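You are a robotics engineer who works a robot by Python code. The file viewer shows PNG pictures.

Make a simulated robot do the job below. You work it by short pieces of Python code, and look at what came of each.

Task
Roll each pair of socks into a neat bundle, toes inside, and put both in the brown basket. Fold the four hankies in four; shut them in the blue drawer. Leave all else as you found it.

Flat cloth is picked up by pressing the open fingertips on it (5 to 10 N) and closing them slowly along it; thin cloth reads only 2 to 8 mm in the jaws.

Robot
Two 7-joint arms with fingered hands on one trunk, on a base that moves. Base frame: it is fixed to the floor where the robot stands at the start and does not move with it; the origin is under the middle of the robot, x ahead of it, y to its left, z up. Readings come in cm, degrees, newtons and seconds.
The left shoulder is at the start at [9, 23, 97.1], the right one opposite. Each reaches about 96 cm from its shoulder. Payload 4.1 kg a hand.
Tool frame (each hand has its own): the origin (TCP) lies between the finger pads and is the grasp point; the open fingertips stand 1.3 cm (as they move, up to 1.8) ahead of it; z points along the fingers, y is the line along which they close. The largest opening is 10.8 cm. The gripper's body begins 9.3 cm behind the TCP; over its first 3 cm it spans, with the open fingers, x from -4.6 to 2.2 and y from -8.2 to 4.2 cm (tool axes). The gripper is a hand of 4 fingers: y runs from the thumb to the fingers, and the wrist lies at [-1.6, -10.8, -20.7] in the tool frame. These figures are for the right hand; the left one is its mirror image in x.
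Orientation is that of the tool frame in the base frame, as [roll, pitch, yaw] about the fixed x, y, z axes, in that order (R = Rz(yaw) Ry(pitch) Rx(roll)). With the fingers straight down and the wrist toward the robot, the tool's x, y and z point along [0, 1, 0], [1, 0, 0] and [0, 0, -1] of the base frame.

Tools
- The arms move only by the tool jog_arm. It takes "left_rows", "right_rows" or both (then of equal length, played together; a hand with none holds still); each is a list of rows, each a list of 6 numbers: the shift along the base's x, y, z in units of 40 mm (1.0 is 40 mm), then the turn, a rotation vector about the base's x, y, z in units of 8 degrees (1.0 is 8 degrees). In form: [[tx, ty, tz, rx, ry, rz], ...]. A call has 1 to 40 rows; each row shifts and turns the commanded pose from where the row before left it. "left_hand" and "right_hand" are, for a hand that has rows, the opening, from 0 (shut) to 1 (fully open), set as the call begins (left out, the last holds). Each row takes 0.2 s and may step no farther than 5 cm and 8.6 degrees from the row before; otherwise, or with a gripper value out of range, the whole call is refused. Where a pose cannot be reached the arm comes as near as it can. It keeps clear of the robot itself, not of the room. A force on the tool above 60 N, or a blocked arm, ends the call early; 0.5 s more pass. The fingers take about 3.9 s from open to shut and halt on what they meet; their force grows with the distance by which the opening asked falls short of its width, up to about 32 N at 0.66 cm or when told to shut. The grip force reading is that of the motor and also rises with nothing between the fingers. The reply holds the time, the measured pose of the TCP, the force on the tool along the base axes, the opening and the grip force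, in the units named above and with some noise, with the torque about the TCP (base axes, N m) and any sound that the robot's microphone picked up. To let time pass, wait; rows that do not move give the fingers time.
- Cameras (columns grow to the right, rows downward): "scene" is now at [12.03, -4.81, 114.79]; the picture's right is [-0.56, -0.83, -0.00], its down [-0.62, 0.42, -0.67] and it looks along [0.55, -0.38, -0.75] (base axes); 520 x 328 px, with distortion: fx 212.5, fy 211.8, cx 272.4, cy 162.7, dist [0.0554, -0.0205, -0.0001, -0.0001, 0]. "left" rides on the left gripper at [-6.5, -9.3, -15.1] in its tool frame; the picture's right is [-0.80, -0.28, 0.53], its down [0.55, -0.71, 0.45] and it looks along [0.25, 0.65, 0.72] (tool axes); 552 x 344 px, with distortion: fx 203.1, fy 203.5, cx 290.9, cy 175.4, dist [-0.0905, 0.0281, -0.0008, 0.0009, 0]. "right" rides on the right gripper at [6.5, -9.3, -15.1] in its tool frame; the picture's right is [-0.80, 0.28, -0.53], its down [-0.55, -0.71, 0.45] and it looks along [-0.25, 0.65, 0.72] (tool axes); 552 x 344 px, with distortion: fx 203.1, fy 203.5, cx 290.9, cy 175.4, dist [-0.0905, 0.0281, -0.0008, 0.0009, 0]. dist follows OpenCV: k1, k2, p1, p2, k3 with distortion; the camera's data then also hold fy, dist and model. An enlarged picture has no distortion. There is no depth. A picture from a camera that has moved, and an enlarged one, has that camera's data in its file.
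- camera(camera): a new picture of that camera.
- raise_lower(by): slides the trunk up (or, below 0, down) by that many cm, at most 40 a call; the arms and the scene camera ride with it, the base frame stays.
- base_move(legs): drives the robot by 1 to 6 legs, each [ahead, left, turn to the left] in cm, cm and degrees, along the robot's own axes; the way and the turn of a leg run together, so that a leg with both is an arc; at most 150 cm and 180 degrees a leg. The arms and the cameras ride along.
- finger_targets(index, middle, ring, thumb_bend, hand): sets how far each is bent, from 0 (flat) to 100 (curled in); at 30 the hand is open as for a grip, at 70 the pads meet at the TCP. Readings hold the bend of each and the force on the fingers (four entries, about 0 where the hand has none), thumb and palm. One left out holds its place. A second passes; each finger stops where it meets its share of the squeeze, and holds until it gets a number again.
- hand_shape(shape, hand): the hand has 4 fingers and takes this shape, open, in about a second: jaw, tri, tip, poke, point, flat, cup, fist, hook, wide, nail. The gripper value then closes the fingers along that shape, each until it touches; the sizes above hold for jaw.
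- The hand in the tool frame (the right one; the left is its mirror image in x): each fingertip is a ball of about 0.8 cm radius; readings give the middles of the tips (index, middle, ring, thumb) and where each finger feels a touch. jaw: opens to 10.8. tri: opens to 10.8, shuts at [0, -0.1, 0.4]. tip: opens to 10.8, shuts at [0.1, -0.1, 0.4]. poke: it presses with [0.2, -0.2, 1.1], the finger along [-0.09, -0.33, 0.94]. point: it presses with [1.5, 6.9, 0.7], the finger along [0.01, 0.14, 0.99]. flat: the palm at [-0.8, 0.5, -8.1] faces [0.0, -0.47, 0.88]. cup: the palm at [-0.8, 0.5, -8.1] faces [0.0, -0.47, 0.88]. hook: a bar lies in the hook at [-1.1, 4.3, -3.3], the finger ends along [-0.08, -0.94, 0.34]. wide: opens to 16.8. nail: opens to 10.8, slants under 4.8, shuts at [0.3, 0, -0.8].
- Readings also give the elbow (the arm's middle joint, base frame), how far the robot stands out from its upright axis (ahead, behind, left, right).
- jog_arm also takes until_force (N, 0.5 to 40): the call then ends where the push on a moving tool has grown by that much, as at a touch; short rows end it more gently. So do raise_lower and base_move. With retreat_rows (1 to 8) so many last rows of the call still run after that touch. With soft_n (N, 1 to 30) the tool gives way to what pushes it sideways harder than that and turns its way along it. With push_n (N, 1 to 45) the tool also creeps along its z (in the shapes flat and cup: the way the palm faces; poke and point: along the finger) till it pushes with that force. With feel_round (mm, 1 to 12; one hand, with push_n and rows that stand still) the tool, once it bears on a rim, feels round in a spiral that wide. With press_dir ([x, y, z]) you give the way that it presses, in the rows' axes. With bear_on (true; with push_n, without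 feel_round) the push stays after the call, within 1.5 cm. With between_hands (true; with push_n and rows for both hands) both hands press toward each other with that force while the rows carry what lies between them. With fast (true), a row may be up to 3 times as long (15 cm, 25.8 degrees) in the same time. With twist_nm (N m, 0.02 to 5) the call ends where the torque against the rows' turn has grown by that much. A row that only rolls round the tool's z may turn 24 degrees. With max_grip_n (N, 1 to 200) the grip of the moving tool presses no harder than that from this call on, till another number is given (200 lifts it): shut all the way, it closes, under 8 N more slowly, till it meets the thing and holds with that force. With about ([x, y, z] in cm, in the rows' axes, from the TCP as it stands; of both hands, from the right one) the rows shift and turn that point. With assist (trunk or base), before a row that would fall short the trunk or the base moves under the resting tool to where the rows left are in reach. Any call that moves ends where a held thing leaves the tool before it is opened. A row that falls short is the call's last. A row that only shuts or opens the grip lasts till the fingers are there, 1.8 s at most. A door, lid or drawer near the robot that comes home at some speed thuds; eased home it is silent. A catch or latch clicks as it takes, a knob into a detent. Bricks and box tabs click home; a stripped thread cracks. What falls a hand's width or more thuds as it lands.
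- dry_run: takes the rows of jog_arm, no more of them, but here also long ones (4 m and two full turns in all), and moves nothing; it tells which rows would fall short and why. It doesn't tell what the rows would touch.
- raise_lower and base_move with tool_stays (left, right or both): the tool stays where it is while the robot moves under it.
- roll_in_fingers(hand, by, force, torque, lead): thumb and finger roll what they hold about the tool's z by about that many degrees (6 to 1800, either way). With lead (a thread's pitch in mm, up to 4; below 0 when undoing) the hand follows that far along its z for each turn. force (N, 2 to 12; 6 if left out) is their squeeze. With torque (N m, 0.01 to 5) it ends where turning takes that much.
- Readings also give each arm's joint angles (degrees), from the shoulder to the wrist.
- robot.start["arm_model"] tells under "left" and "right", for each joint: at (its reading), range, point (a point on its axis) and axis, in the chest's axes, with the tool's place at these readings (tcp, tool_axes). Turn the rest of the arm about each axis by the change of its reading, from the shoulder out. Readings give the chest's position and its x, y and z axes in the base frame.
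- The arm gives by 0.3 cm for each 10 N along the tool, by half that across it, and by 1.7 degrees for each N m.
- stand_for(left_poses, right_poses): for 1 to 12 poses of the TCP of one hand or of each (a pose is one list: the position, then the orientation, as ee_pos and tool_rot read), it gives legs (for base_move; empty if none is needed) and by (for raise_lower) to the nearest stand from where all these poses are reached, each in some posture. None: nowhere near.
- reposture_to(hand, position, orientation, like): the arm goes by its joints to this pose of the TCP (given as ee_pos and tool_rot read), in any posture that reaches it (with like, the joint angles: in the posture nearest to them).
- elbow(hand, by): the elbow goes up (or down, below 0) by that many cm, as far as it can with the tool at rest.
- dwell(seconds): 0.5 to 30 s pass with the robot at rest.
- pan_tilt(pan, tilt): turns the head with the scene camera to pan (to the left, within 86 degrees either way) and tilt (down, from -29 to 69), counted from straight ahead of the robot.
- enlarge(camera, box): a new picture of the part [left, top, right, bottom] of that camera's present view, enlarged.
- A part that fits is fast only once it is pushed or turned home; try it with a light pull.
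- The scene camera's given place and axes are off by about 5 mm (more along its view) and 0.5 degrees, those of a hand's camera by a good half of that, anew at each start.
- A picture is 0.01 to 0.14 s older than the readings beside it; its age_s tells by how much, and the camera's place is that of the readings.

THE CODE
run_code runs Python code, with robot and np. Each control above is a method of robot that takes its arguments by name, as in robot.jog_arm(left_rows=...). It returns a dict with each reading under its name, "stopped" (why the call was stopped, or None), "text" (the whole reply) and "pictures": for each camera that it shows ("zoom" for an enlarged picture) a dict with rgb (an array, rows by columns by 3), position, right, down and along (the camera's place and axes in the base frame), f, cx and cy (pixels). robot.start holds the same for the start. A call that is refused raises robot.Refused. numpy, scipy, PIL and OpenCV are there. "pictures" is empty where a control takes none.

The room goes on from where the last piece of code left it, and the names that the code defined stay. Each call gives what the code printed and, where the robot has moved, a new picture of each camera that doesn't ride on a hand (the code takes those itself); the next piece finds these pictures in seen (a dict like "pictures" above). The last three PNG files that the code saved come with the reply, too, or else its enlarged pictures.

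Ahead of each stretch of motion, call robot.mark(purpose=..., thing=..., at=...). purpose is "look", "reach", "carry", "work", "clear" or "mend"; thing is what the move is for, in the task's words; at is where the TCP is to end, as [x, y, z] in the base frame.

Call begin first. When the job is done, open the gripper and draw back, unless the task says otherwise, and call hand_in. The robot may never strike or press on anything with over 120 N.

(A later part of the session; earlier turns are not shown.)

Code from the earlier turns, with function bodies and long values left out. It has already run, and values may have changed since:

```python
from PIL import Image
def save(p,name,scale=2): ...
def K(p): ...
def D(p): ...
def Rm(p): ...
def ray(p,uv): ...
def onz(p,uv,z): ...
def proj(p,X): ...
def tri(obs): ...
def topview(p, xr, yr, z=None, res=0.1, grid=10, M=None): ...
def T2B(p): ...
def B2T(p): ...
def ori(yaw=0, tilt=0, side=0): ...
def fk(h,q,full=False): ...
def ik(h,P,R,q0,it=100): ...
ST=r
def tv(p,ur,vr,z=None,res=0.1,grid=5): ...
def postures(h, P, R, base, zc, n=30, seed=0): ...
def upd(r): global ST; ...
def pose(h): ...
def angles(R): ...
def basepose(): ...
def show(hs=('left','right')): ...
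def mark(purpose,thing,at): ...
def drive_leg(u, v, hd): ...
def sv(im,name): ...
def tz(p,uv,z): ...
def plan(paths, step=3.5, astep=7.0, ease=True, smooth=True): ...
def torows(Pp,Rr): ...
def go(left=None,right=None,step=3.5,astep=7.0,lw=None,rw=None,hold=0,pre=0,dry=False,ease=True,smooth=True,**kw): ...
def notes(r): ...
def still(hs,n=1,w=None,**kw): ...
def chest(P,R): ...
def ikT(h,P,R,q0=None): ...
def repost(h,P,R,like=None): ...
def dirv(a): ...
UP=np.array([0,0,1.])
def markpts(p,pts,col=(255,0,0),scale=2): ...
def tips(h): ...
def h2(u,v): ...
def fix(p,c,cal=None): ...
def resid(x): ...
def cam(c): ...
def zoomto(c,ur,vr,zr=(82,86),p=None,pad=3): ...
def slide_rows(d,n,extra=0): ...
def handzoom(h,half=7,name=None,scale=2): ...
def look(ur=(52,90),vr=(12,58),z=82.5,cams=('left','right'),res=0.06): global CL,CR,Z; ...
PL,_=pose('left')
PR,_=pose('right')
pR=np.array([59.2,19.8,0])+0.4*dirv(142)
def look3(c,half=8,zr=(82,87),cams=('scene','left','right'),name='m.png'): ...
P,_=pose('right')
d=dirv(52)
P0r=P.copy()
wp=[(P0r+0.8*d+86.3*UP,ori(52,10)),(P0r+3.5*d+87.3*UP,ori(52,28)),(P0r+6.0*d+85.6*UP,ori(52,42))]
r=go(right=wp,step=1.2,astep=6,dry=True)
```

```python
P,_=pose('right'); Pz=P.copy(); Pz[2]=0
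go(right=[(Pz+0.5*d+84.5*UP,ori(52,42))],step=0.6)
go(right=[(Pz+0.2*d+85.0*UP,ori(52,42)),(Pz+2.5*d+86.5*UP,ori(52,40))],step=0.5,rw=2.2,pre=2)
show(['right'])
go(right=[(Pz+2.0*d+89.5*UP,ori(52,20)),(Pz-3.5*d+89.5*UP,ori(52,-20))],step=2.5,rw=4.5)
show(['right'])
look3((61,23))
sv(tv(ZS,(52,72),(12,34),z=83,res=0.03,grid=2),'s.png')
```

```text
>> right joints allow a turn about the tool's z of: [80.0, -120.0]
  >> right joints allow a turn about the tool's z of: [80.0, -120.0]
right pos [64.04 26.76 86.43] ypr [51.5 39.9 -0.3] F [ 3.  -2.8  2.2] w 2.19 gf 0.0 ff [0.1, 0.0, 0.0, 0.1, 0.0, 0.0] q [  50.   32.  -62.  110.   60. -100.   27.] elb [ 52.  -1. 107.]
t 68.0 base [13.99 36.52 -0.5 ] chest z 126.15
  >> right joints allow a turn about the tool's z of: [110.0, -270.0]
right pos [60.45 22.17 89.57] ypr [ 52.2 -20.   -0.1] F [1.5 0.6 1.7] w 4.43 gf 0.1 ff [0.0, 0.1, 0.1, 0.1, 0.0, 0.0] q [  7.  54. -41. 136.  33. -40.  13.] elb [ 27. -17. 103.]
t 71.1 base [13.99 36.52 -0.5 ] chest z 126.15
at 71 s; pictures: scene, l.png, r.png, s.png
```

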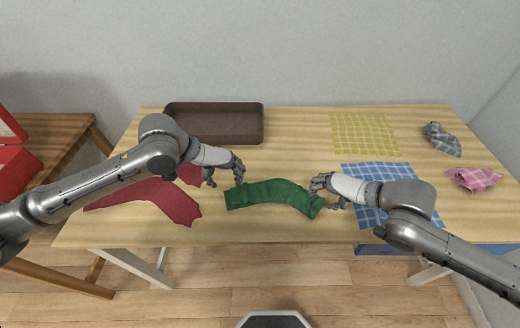

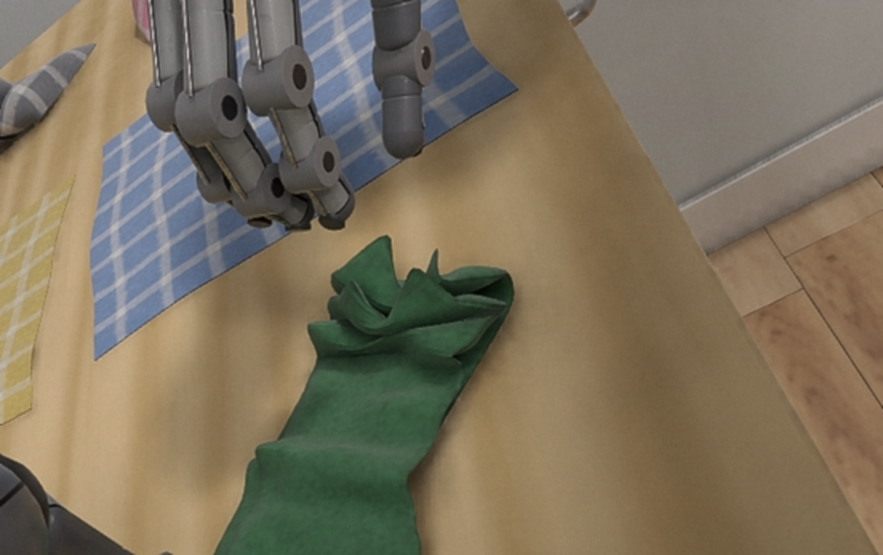

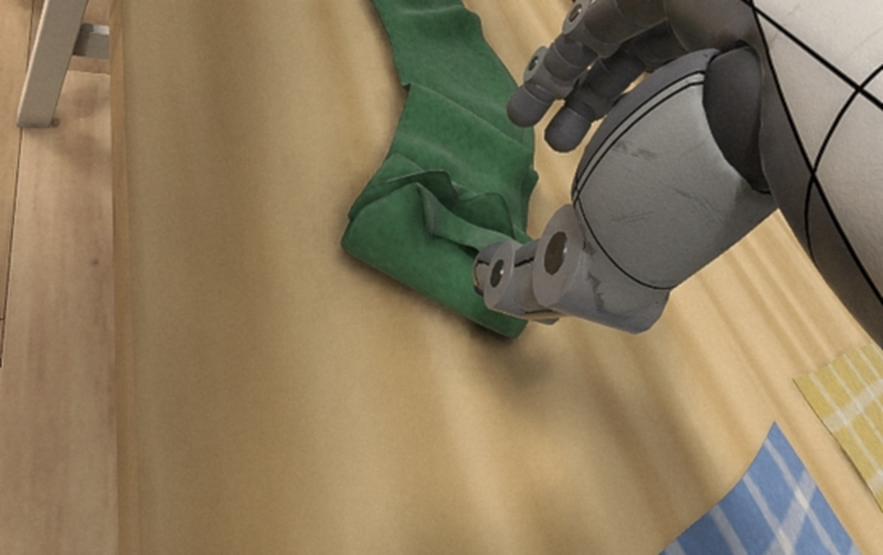

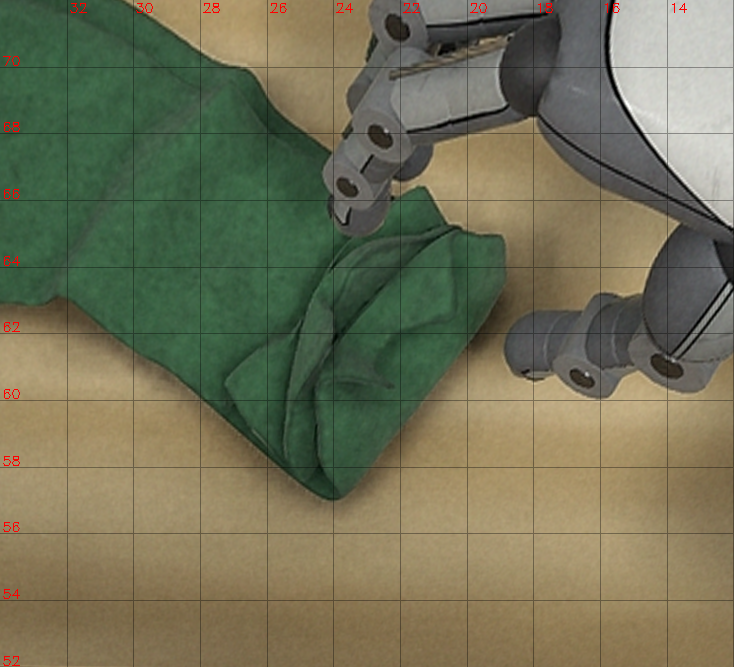

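```python
def tcp_for(mid,R):  # TCP so that the point between the fingertip centres is at mid
    return np.array(mid,float)-R@np.array([0,-0.1,0.38])
def grip_roll(c,yaw,w0,w1,t0=-30,zc=None,lat=0.4,back=0.5,h='right',via=None,zth=83.1):
    d=dirv(yaw); c=np.array([c[0],c[1],0.])+lat*dirv(yaw+(90 if h=='right' else -90)); R_=ori(yaw,t0); s=np.sin(np.radians(-t0))
    z0=zth+(w0+1.6)/2*s; z1=zth+(w1+1.6)/2*s
    if zc is not None: z1=max(z1,zc); z0=max(z0,z1)
    a=tcp_for(c-back*d+z0*UP,R_); b=tcp_for(c+z1*UP,R_)
    k='rw' if h=='right' else 'lw'
    go(**{h:(via or [])+[(a+2.0*UP-0.3*d,R_),(a,R_)],k:w0},step=1.5)
    n=max(3,int(round((w0-w1)/2.77/0.2)))
    r=upd(robot.jog_arm(**{h+'_rows':slide_rows(b-pose(h)[0],n,2),h+'_hand':w1/10.8}))
    show([h])
def turn_roll(yaw0,yaw1,t1,adv,z1,lift=0.8,h='right'):
    P,R_=pose(h); t0=angles(R_)[1]; mid=P+R_@np.array([0,-0.1,0.38]); wp=[]
    for f in (0.25,0.5,0.75,1.0):
        y=yaw0+(yaw1-yaw0)*f; Rr=ori(y,t0+(t1-t0)*f)
        m=mid+adv*f*dirv((yaw0+y)/2); m[2]=mid[2]+(z1-mid[2])*f+lift*np.sin(np.pi*f)
        wp.append((tcp_for(m,Rr),Rr))
    r=robot.dry_run(**{h+'_rows':torows(*plan({h:wp},1.5,7.5)[h])})
    if 'every row' not in r['text']: print(r['text']); return False
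    go(**{h:wp},step=1.5,astep=7.5); show([h]); return True
mark('work','green socks: roll',(63,25,85))
grip_roll((61.5,23.25),52,5.0,1.0,t0=-30,back=0.6)
look3((61,23))
```

```text
>> right joints allow a turn about the tool's z of: [70.0, -280.0]
right pos [61.12 23.47 84.19] ypr [ 52.3 -29.8  -0.2] F [ 1.8 -1.8  0.7] w 0.89 gf 0.1 ff [0.0, 0.1, 0.1, 0.1, 0.1, 0.1] q [  2.  49. -43. 126.  31. -22.   4.] elb [ 24. -15.  99.]
t 74.9 base [13.99 36.52 -0.5 ] chest z 126.15
at 76 s; pictures: scene, s.png, l.png, r.png
```

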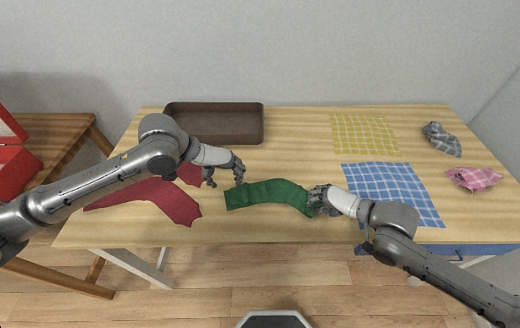

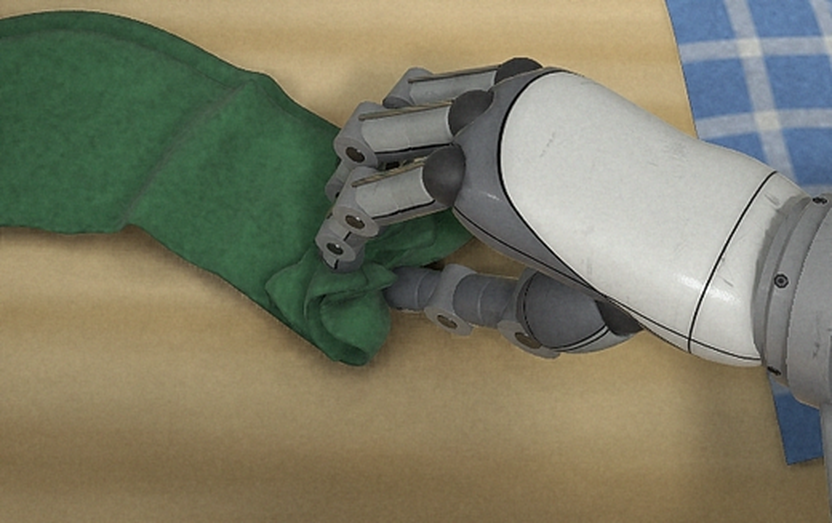

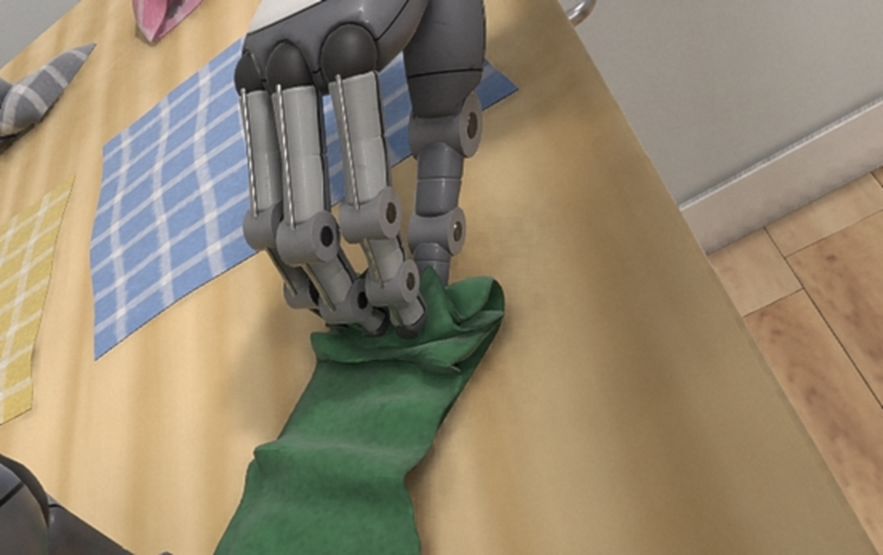

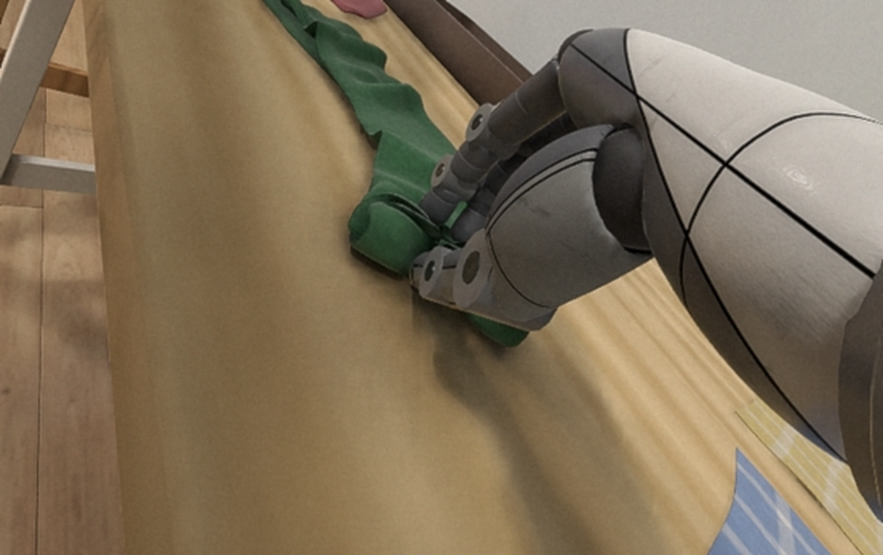

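```python
turn_roll(52,52,50,3.4,85.0)
look3((63,25))
```

```text
>> right joints allow a turn about the tool's z of: [70.0, -100.0]
right pos [63.51 26.54 85.16] ypr [51.8 49.8 -0. ] F [ 1.  -1.9  0.8] w 0.86 gf 0.0 ff [0.0, 0.0, 0.0, 0.0, 0.0, 0.0] q [  54.   29.  -68.  102.   66. -103.   27.] elb [ 54.   2. 108.]
t 78.8 base [13.99 36.52 -0.5 ] chest z 126.16
at 79 s; pictures: scene, s.png, l.png, r.png
```

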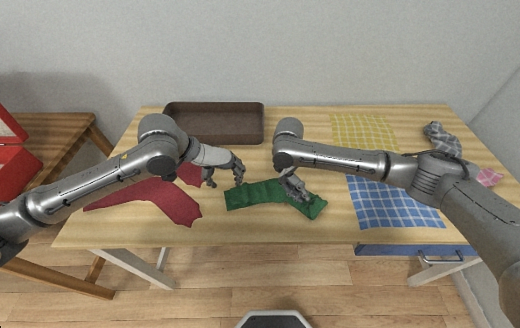

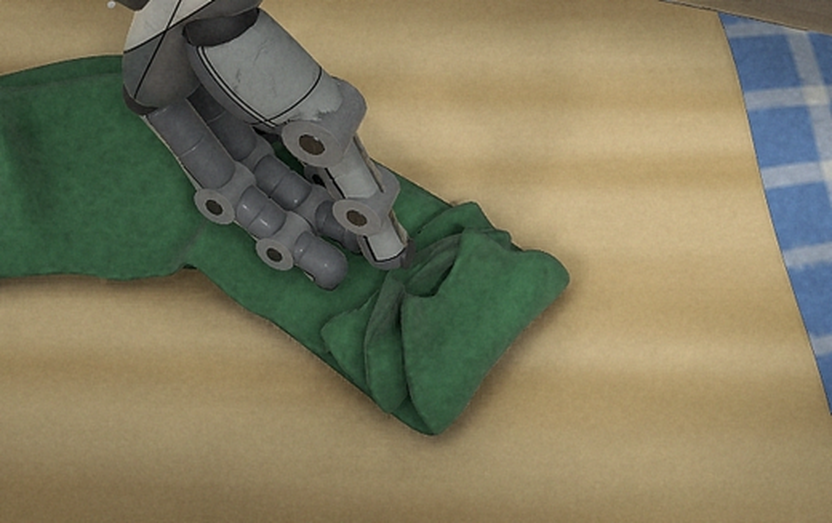

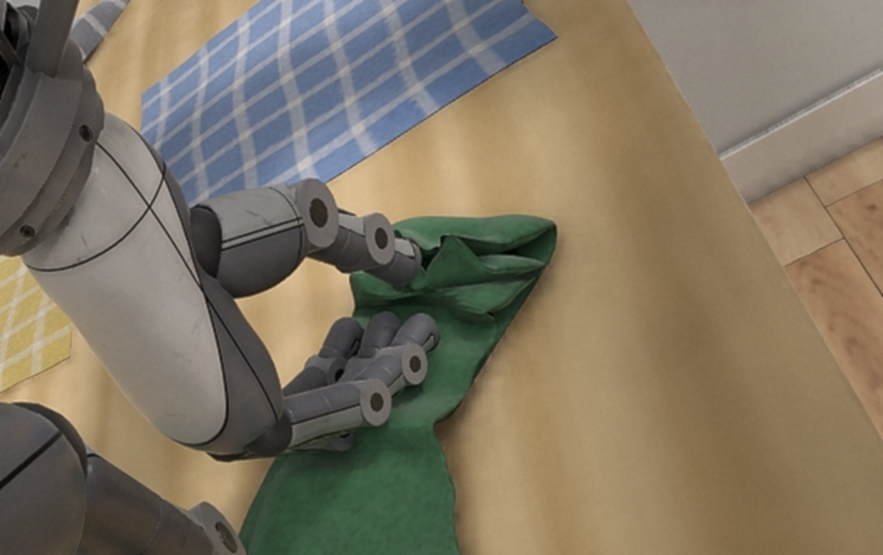

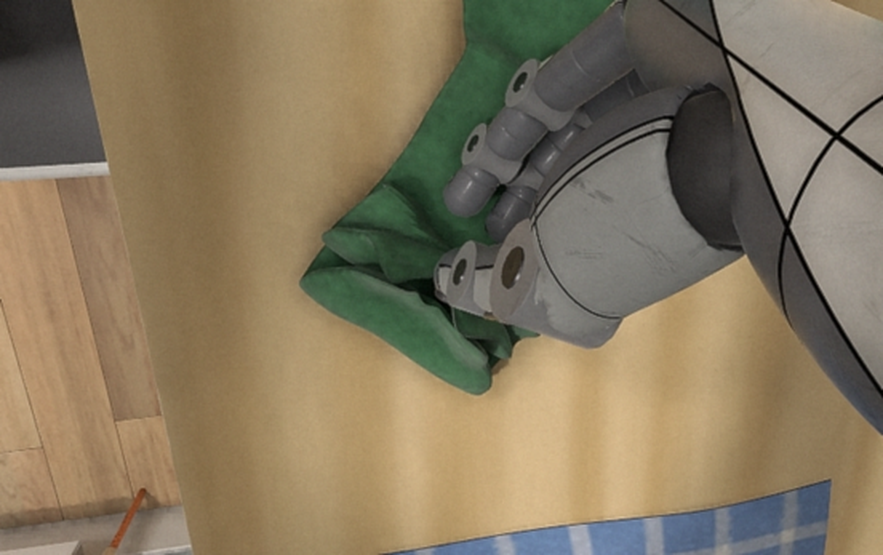

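```python
def swing_back(c,yaw,w0,t0=-30,zh=89.0,h='right'):
    P,R_=pose(h); d=dirv(yaw); c=np.array([c[0],c[1],0.]); a=angles(R_); k='rw' if h=='right' else 'lw'
    Pz=P.copy(); Pz[2]=0
    go(**{h:[(Pz+0.8*d+(P[2]+2.5)*UP,ori(a[0],a[1]-8)),((Pz+c)/2+(zh+0.5)*UP,ori(yaw,(a[1]+t0)/2)),(c-0.5*d+zh*UP,ori(yaw,t0))],k:w0},step=2.5,astep=8)
mark('mend','green socks: roll',(61,23,85))
swing_back((61.2,23.3),52,4.5,zh=88.5)
look3((62,24))
sv(tv(ZS,(52,72),(12,34),z=83,res=0.03,grid=2),'s.png')
```

```text
>> right joints allow a turn about the tool's z of: [90.0, -280.0]
at 83 s; pictures: scene, l.png, r.png, s.png
```

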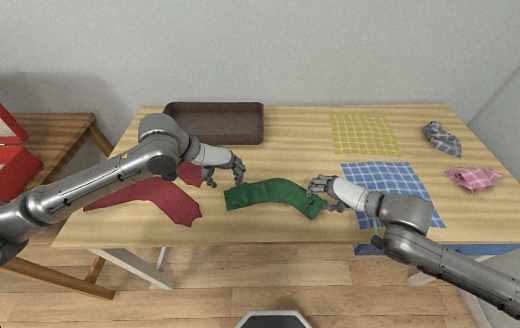

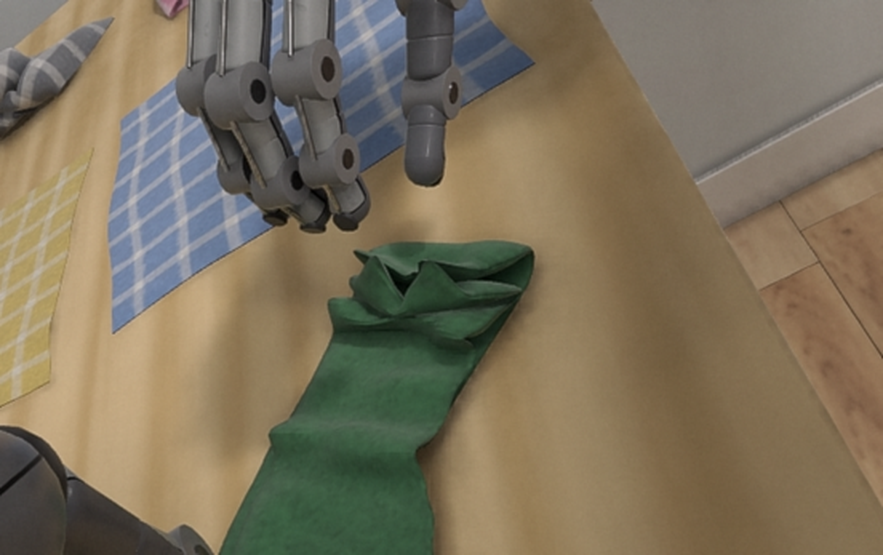

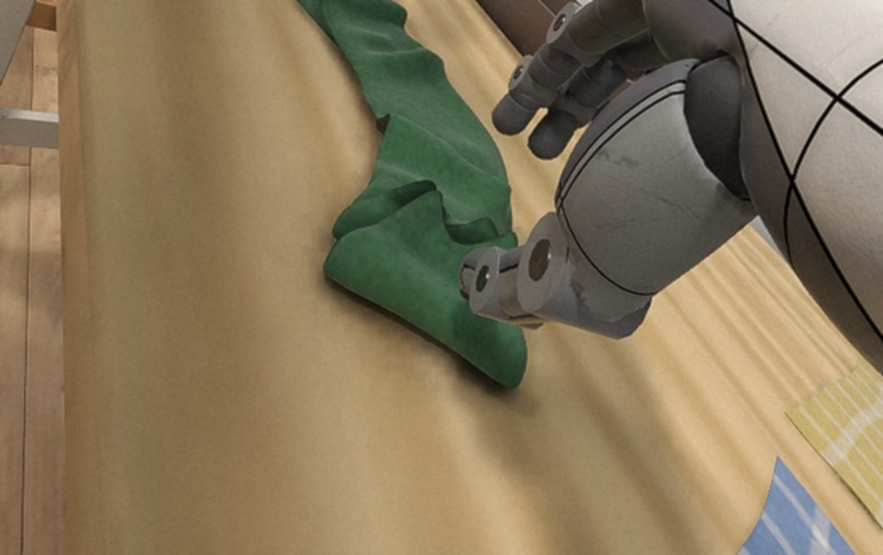

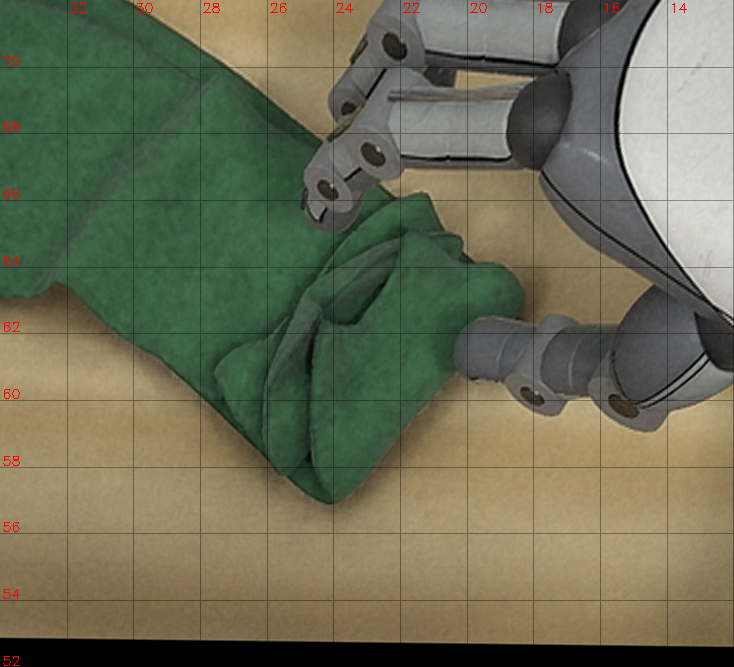

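```python
def grip_fold(f,yaw,w0=4.5,t0=-25,s1=1.7,lat=0.4,h='right',zth=83.05,grip=10,sth=-1.3,approach=True):
    d=dirv(yaw); f=np.array([f[0],f[1],0.])+lat*dirv(yaw+(90 if h=='right' else -90)); R_=ori(yaw,t0); s,c=np.sin(np.radians(-t0)),np.cos(np.radians(t0))
    a=tcp_for(f+(sth+(w0+1.6)/2*c)*d+(zth+(w0+1.6)/2*s)*UP,R_); b=tcp_for(f+s1*d+(zth+0.8*s)*UP,R_)
    k='rw' if h=='right' else 'lw'
    go(**{h:([(a+1.5*UP-0.2*d,R_)] if approach else [])+[(a,R_)],k:w0},step=1.5)
    n=max(3,int(round(w0/2.77/0.2)))
    r=upd(robot.jog_arm(**{h+'_rows':slide_rows(b-pose(h)[0],n,2),h+'_hand':0,'max_grip_n':grip}))
    show([h]); print(ST[h+'_fingertips'])
mark('work','green socks: roll',(64.5,27,85.3))
grip_fold((59.8,21.3),50)
look3((61,23))
```

```text
>> right joints allow a turn about the tool's z of: [80.0, -290.0]
right pos [60.59 22.85 83.93] ypr [ 50.1 -25.   -0. ] F [2.5 0.9 3.9] w 0.0 gf 9.9 ff [0.0, 0.0, 0.0, 0.0, 0.5, 0.1] q [  4.  52. -47. 127.  21. -26.  17.] elb [ 25. -16. 101.]
t 86.2 base [13.99 36.52 -0.5 ] chest z 126.12
[[0.86, 0.46, 0.52], [-1.04, 0.42, 0.61], [-2.78, 0.02, 0.07], [-0.01, -1.22, 0.38]]
at 86 s; pictures: scene, s.png, l.png, r.png
```

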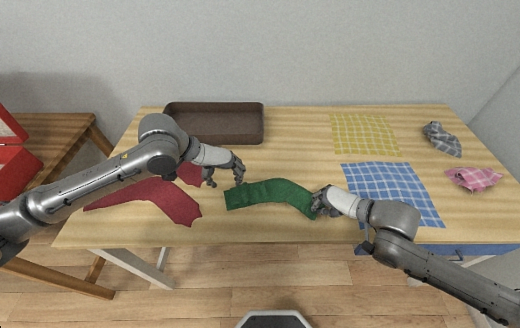

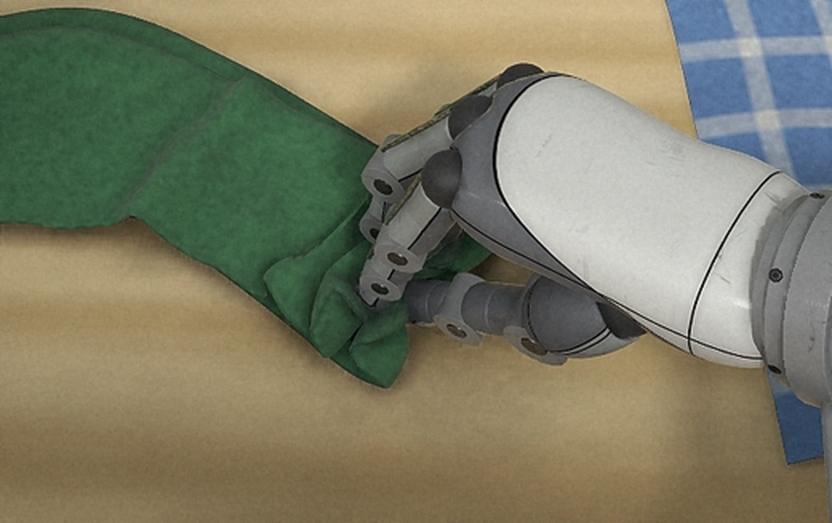

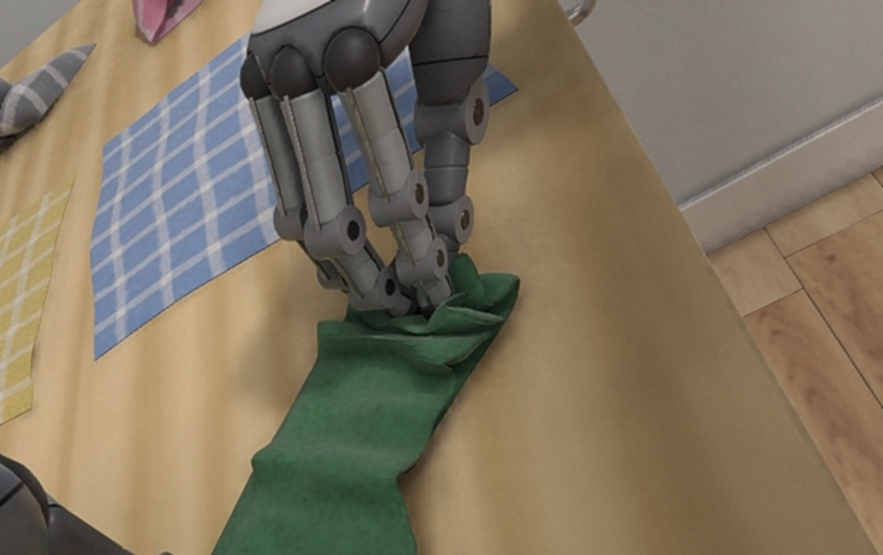

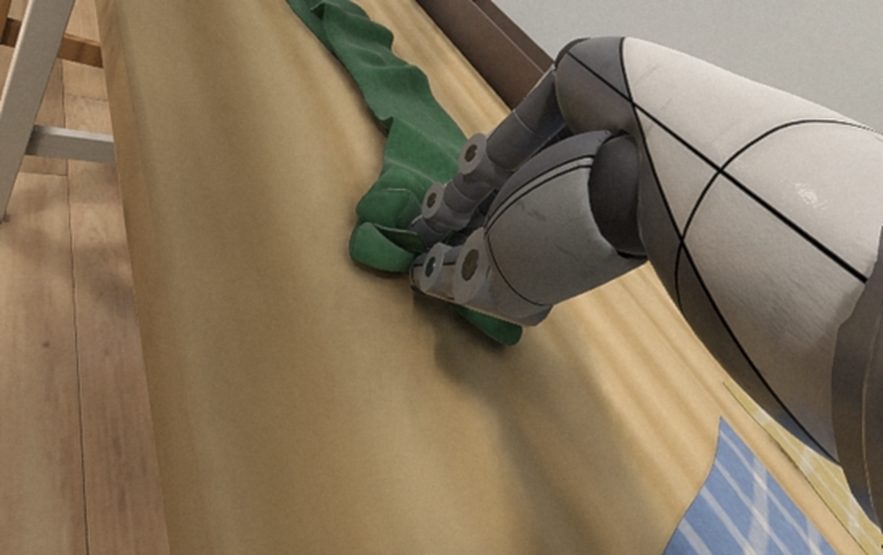

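```python
turn_roll(50,52,50,6.0,85.6,lift=2.2)
look3((63,25))
```

```text
>> right joints allow a turn about the tool's z of: [60.0, -90.0]
right pos [64.54 27.9  85.68] ypr [51.9 49.9 -0.2] F [ 4.1 -1.   2.6] w 0.0 gf 9.8 ff [0.0, 0.1, 0.0, 0.0, 0.1, 0.1] q [  58.   28.  -70.  100.   69. -101.   28.] elb [ 56.   3. 110.]
t 89.5 base [13.99 36.52 -0.5 ] chest z 126.14
at 90 s; pictures: scene, s.png, l.png, r.png
```

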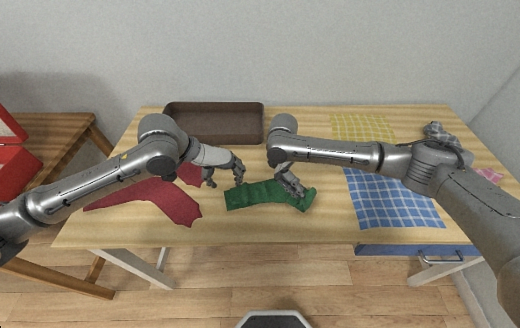

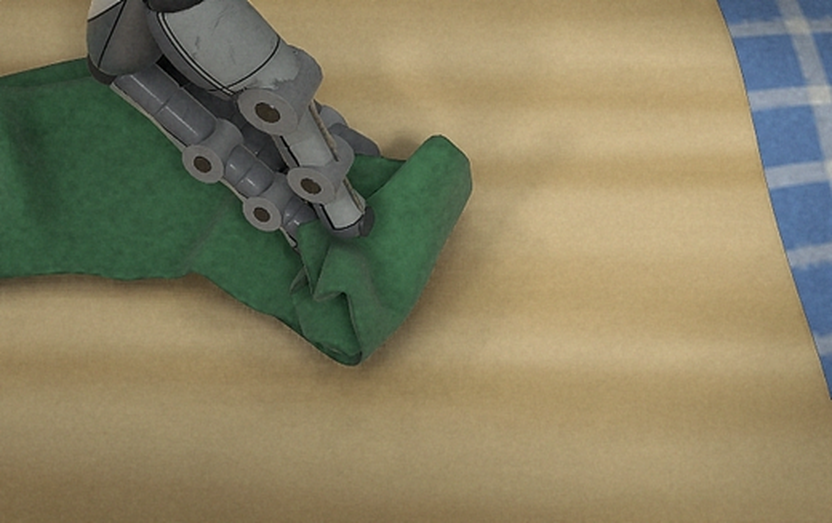

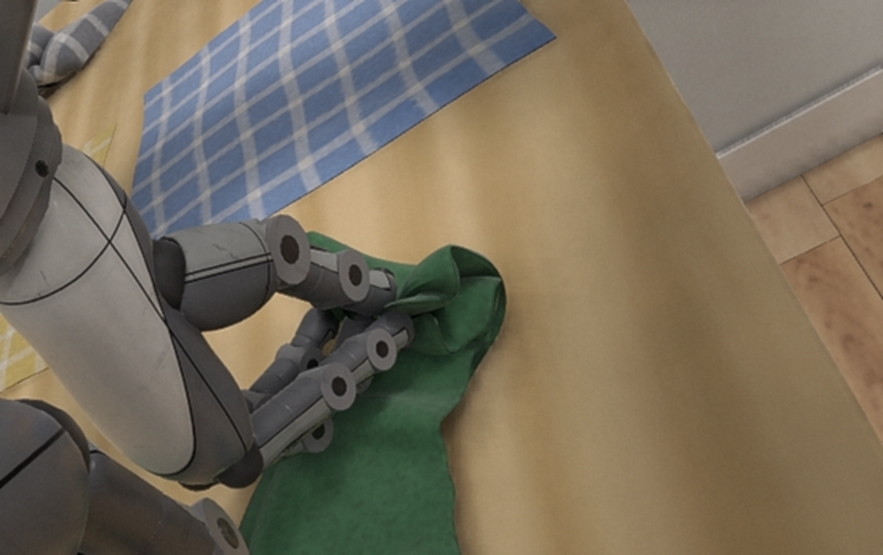

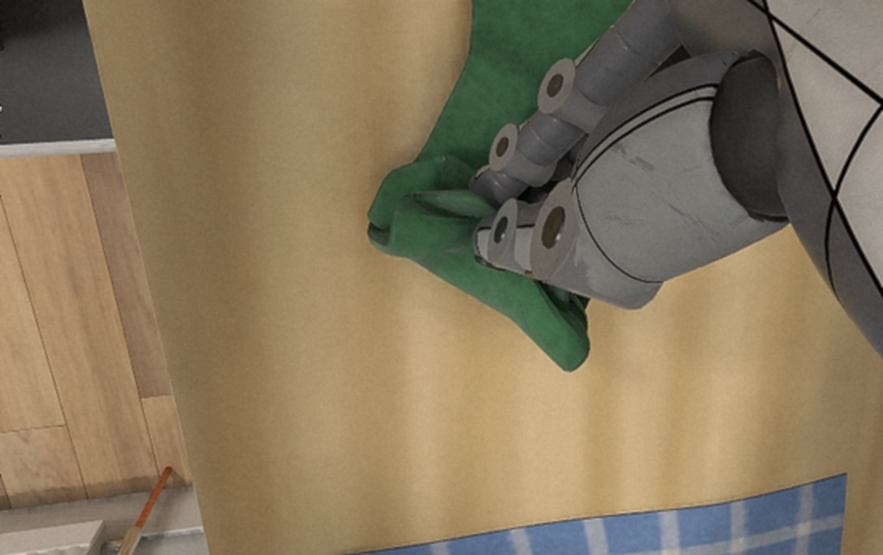

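```python
def release_roll(yaw,fwd1=1.0,z1=85.2,fwd2=3.0,z2=85.0,t2=32,w=1.5,h='right'):
    P,R_=pose(h); d=dirv(yaw); Pz=P.copy(); Pz[2]=0; a=angles(R_); k='rw' if h=='right' else 'lw'
    if fwd1: go(**{h:[(Pz+fwd1*d+z1*UP,ori(yaw,a[1]))]},step=0.6)
    go(**{h:[(Pz+(fwd1+fwd2)*d+z2*UP,ori(yaw,t2))],k:w},step=0.6,astep=4,pre=3)
release_roll(52)
swing_back((63.5,26.5),55,4.8,t0=-25,zh=89.0)
look3((64,26))
sv(tv(ZS,(54,76),(15,37),z=83,res=0.03,grid=2),'s.png')
```

```text
>> right joints allow a turn about the tool's z of: [60.0, -90.0]
  >> right joints allow a turn about the tool's z of: [70.0, -110.0]
  >> right joints allow a turn about the tool's z of: [100.0, -30.0]
at 97 s; pictures: scene, l.png, r.png, s.png
```

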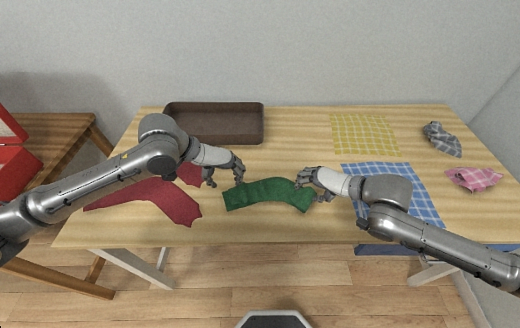

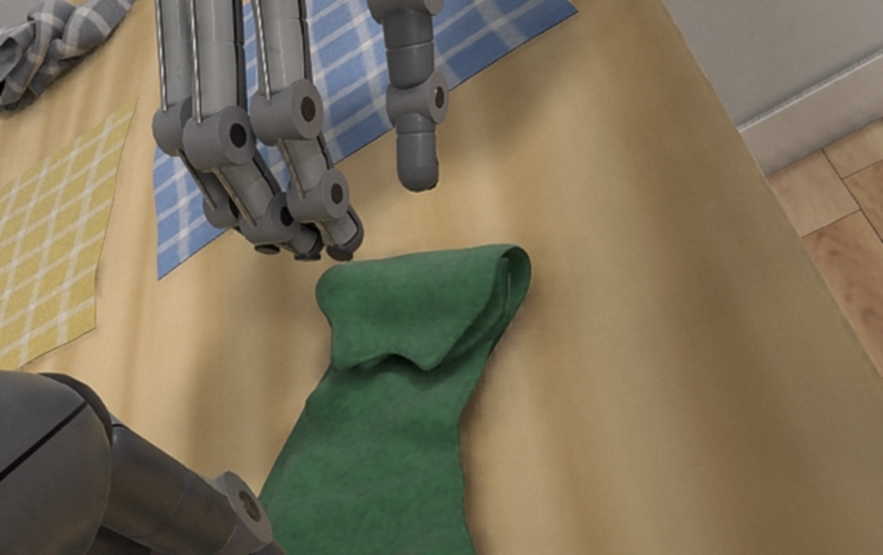

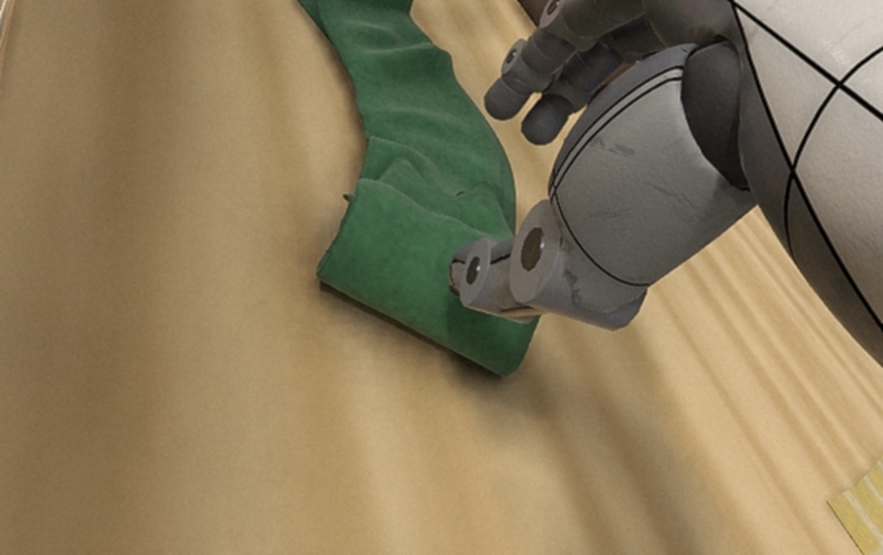

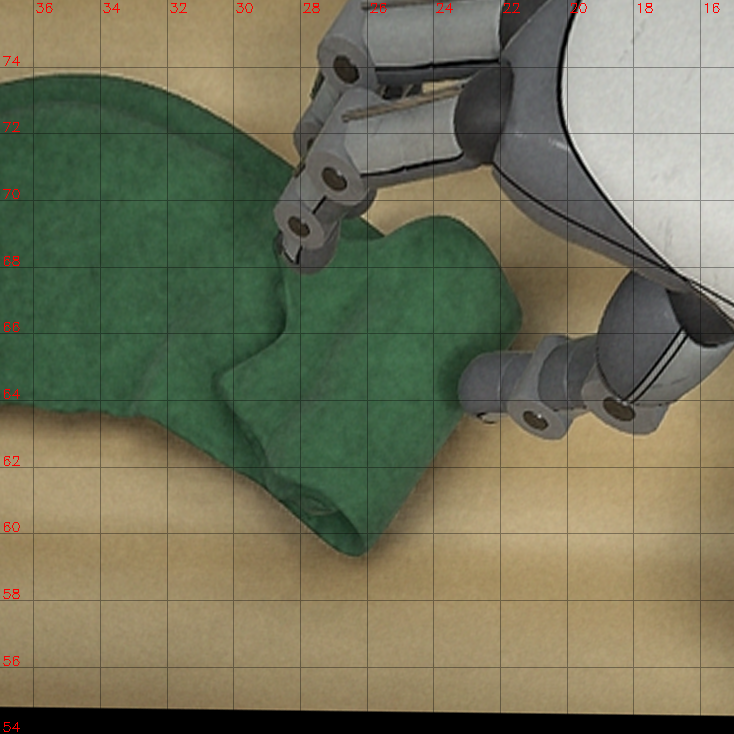

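```python
show(['right'])
mark('work','green socks: roll',(67.5,33.5,85.3))
grip_fold((62.6,23.8),56,w0=3.7,t0=-33,s1=1.1,sth=-1.2)
def arc(yaw0,pts,h='right',step=1.5,dirn=None):
    # pts: (advance, z of the pinch, tilt, yaw) from the grip point G0
    wp=[]
    for s,z,t,y in pts:
        Rr=ori(y,t); m=G0+s*dirv(dirn if dirn is not None else (yaw0+y)/2); m[2]=z; wp.append((tcp_for(m,Rr),Rr))
    r=robot.dry_run(**{h+'_rows':torows(*plan({h:wp},step,7.5)[h])})
    if 'every row' not in r['text']: print(r['text']); return False
    go(**{h:wp},step=step,astep=7.5); show([h]); return True
def pinchpt(h='right'):
    P,R_=pose(h); return P+R_@np.array([0,-0.1,0.38])
G0=pinchpt()
arc(56,[(1.0,86.5,-5,58),(3.5,88.6,25,62),(6.5,88.2,48,66)],dirn=62)
look3((65,28),zr=(82,89))
```

```text
right pos [63.29 25.98 88.93] ypr [ 55.2 -24.8   0. ] F [1.9 0.6 0.4] w 4.43 gf 0.1 ff [0.0, 0.0, 0.0, 0.0, 0.0, 0.1] q [ 15.  53. -49. 130.  30. -32.  16.] elb [ 31. -16. 103.]
t 97.1 base [13.99 36.52 -0.5 ] chest z 126.14
  >> right joints allow a turn about the tool's z of: [80.0, -270.0]
right pos [62.79 24.83 84.  ] ypr [ 55.8 -33.4   0. ] F [ 2.6 -1.9  3.8] w 0.0 gf 9.8 ff [0.0, 0.0, 0.0, 0.0, 1.6, 0.1] q [  9.  52. -51. 121.  30. -12.   8.] elb [ 28. -16. 101.]
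t 101.6 base [13.99 36.52 -0.5 ] chest z 126.14
[[0.88, 0.44, 0.48], [-0.99, 0.42, 0.57], [-2.77, 0.03, -0.01], [-0.04, -1.25, 0.41]]
  >> right joints allow a turn about the tool's z of: [60.0, -90.0]
right pos [66.02 31.06 88.22] ypr [65.9 48.4 -0.2] F [ 2.9 -2.4  2.8] w 0.0 gf 10.3 ff [0.1, 0.1, 0.0, 0.0, 0.1, 0.0] q [ 65.  25. -75.  99.  72. -98.  19.] elb [ 58.   6. 113.]
t 104.9 base [13.99 36.52 -0.5 ] chest z 126.14
at 106 s; pictures: scene, s.png, l.png, r.png
```

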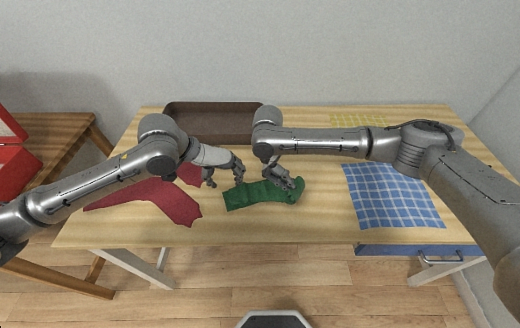

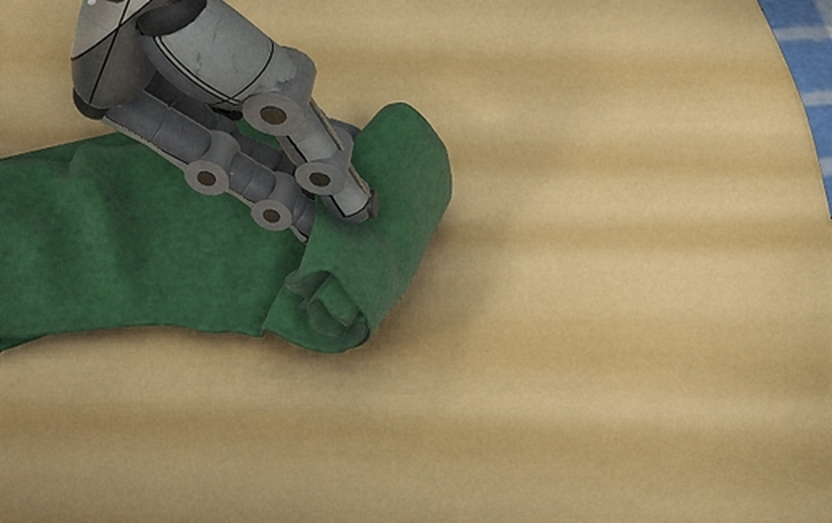

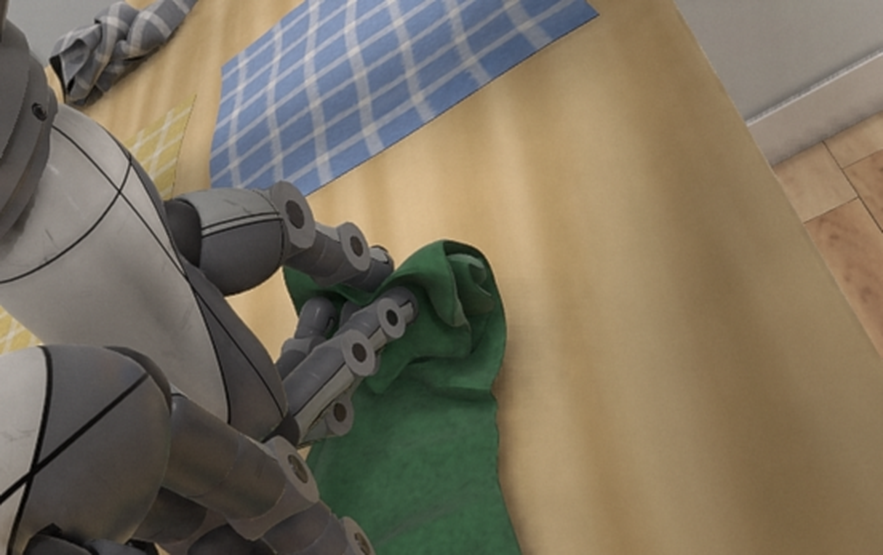

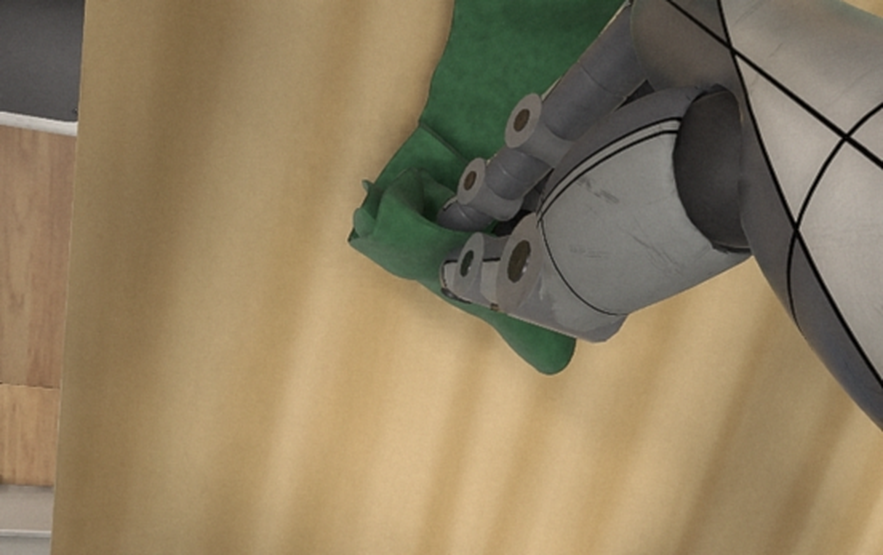

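```python
a=zoomto('left',(61,70),(27,33),(83,89)); save(a,'a.png',2)
b=zoomto('scene',(59,72),(24,35),(83,89)); save(b,'b.png',2)
print(tips('right'))
```

```text
[[65.12 31.29 87.57]
 [66.92 30.46 87.54]
 [68.56 29.96 88.21]
 [65.59 30.   88.88]]
at 106 s; pictures: a.png, b.png
```

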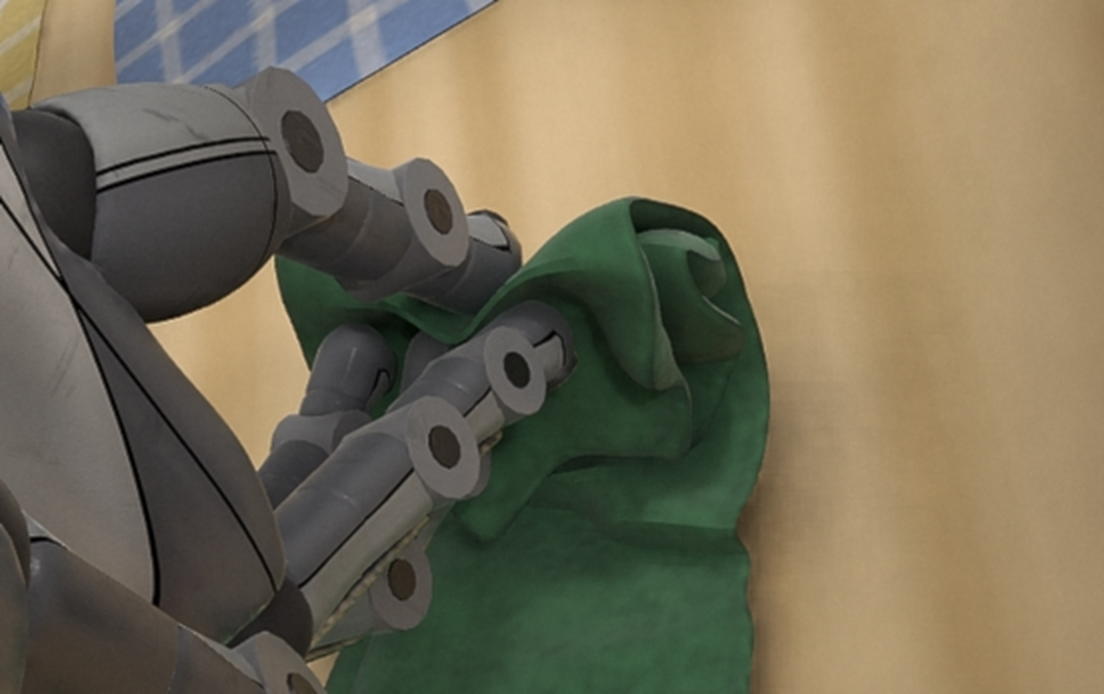

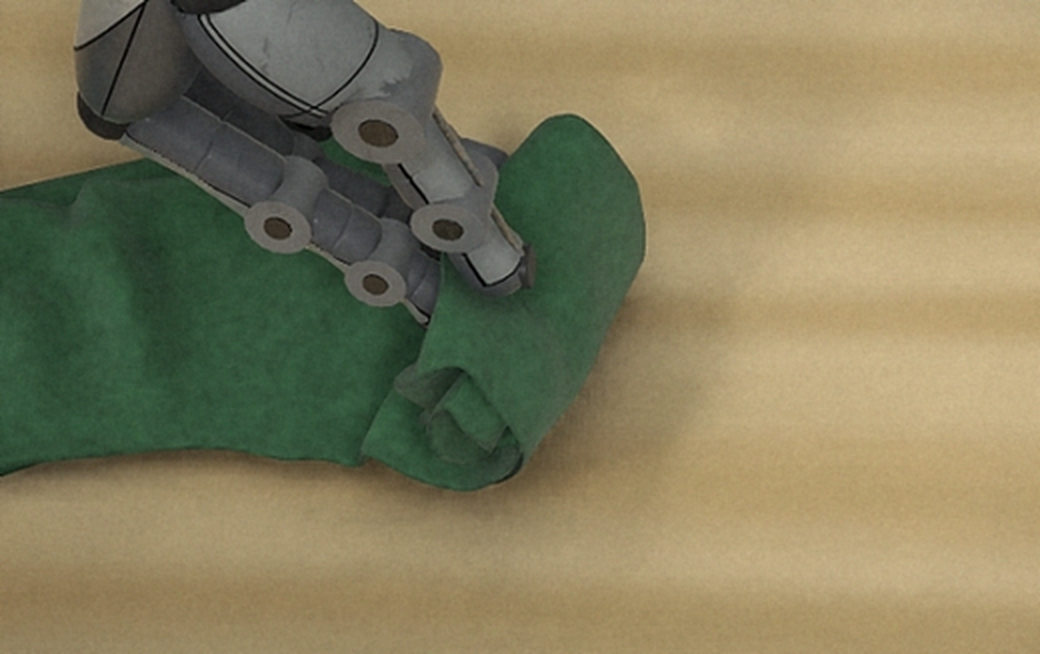

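```python
arc(56,[(7.3,86.4,49,68),(9.2,85.5,49,71),(10.8,85.1,48,74)],dirn=63,step=0.8)
look3((67,33),zr=(82,88))
```

```text
>> right joints allow a turn about the tool's z of: [30.0, -70.0]
right pos [67.86 34.91 85.28] ypr [74.1 47.8  0.1] F [ 1.9 -4.6  1.4] w 0.0 gf 10.1 ff [0.0, 0.0, 0.0, 0.0, 0.0, 0.1] q [ 66.  18. -78.  90.  69. -94.   9.] elb [ 58.  11. 112.]
t 107.8 base [13.99 36.52 -0.5 ] chest z 126.14
at 110 s; pictures: scene, s.png, l.png, r.png
```

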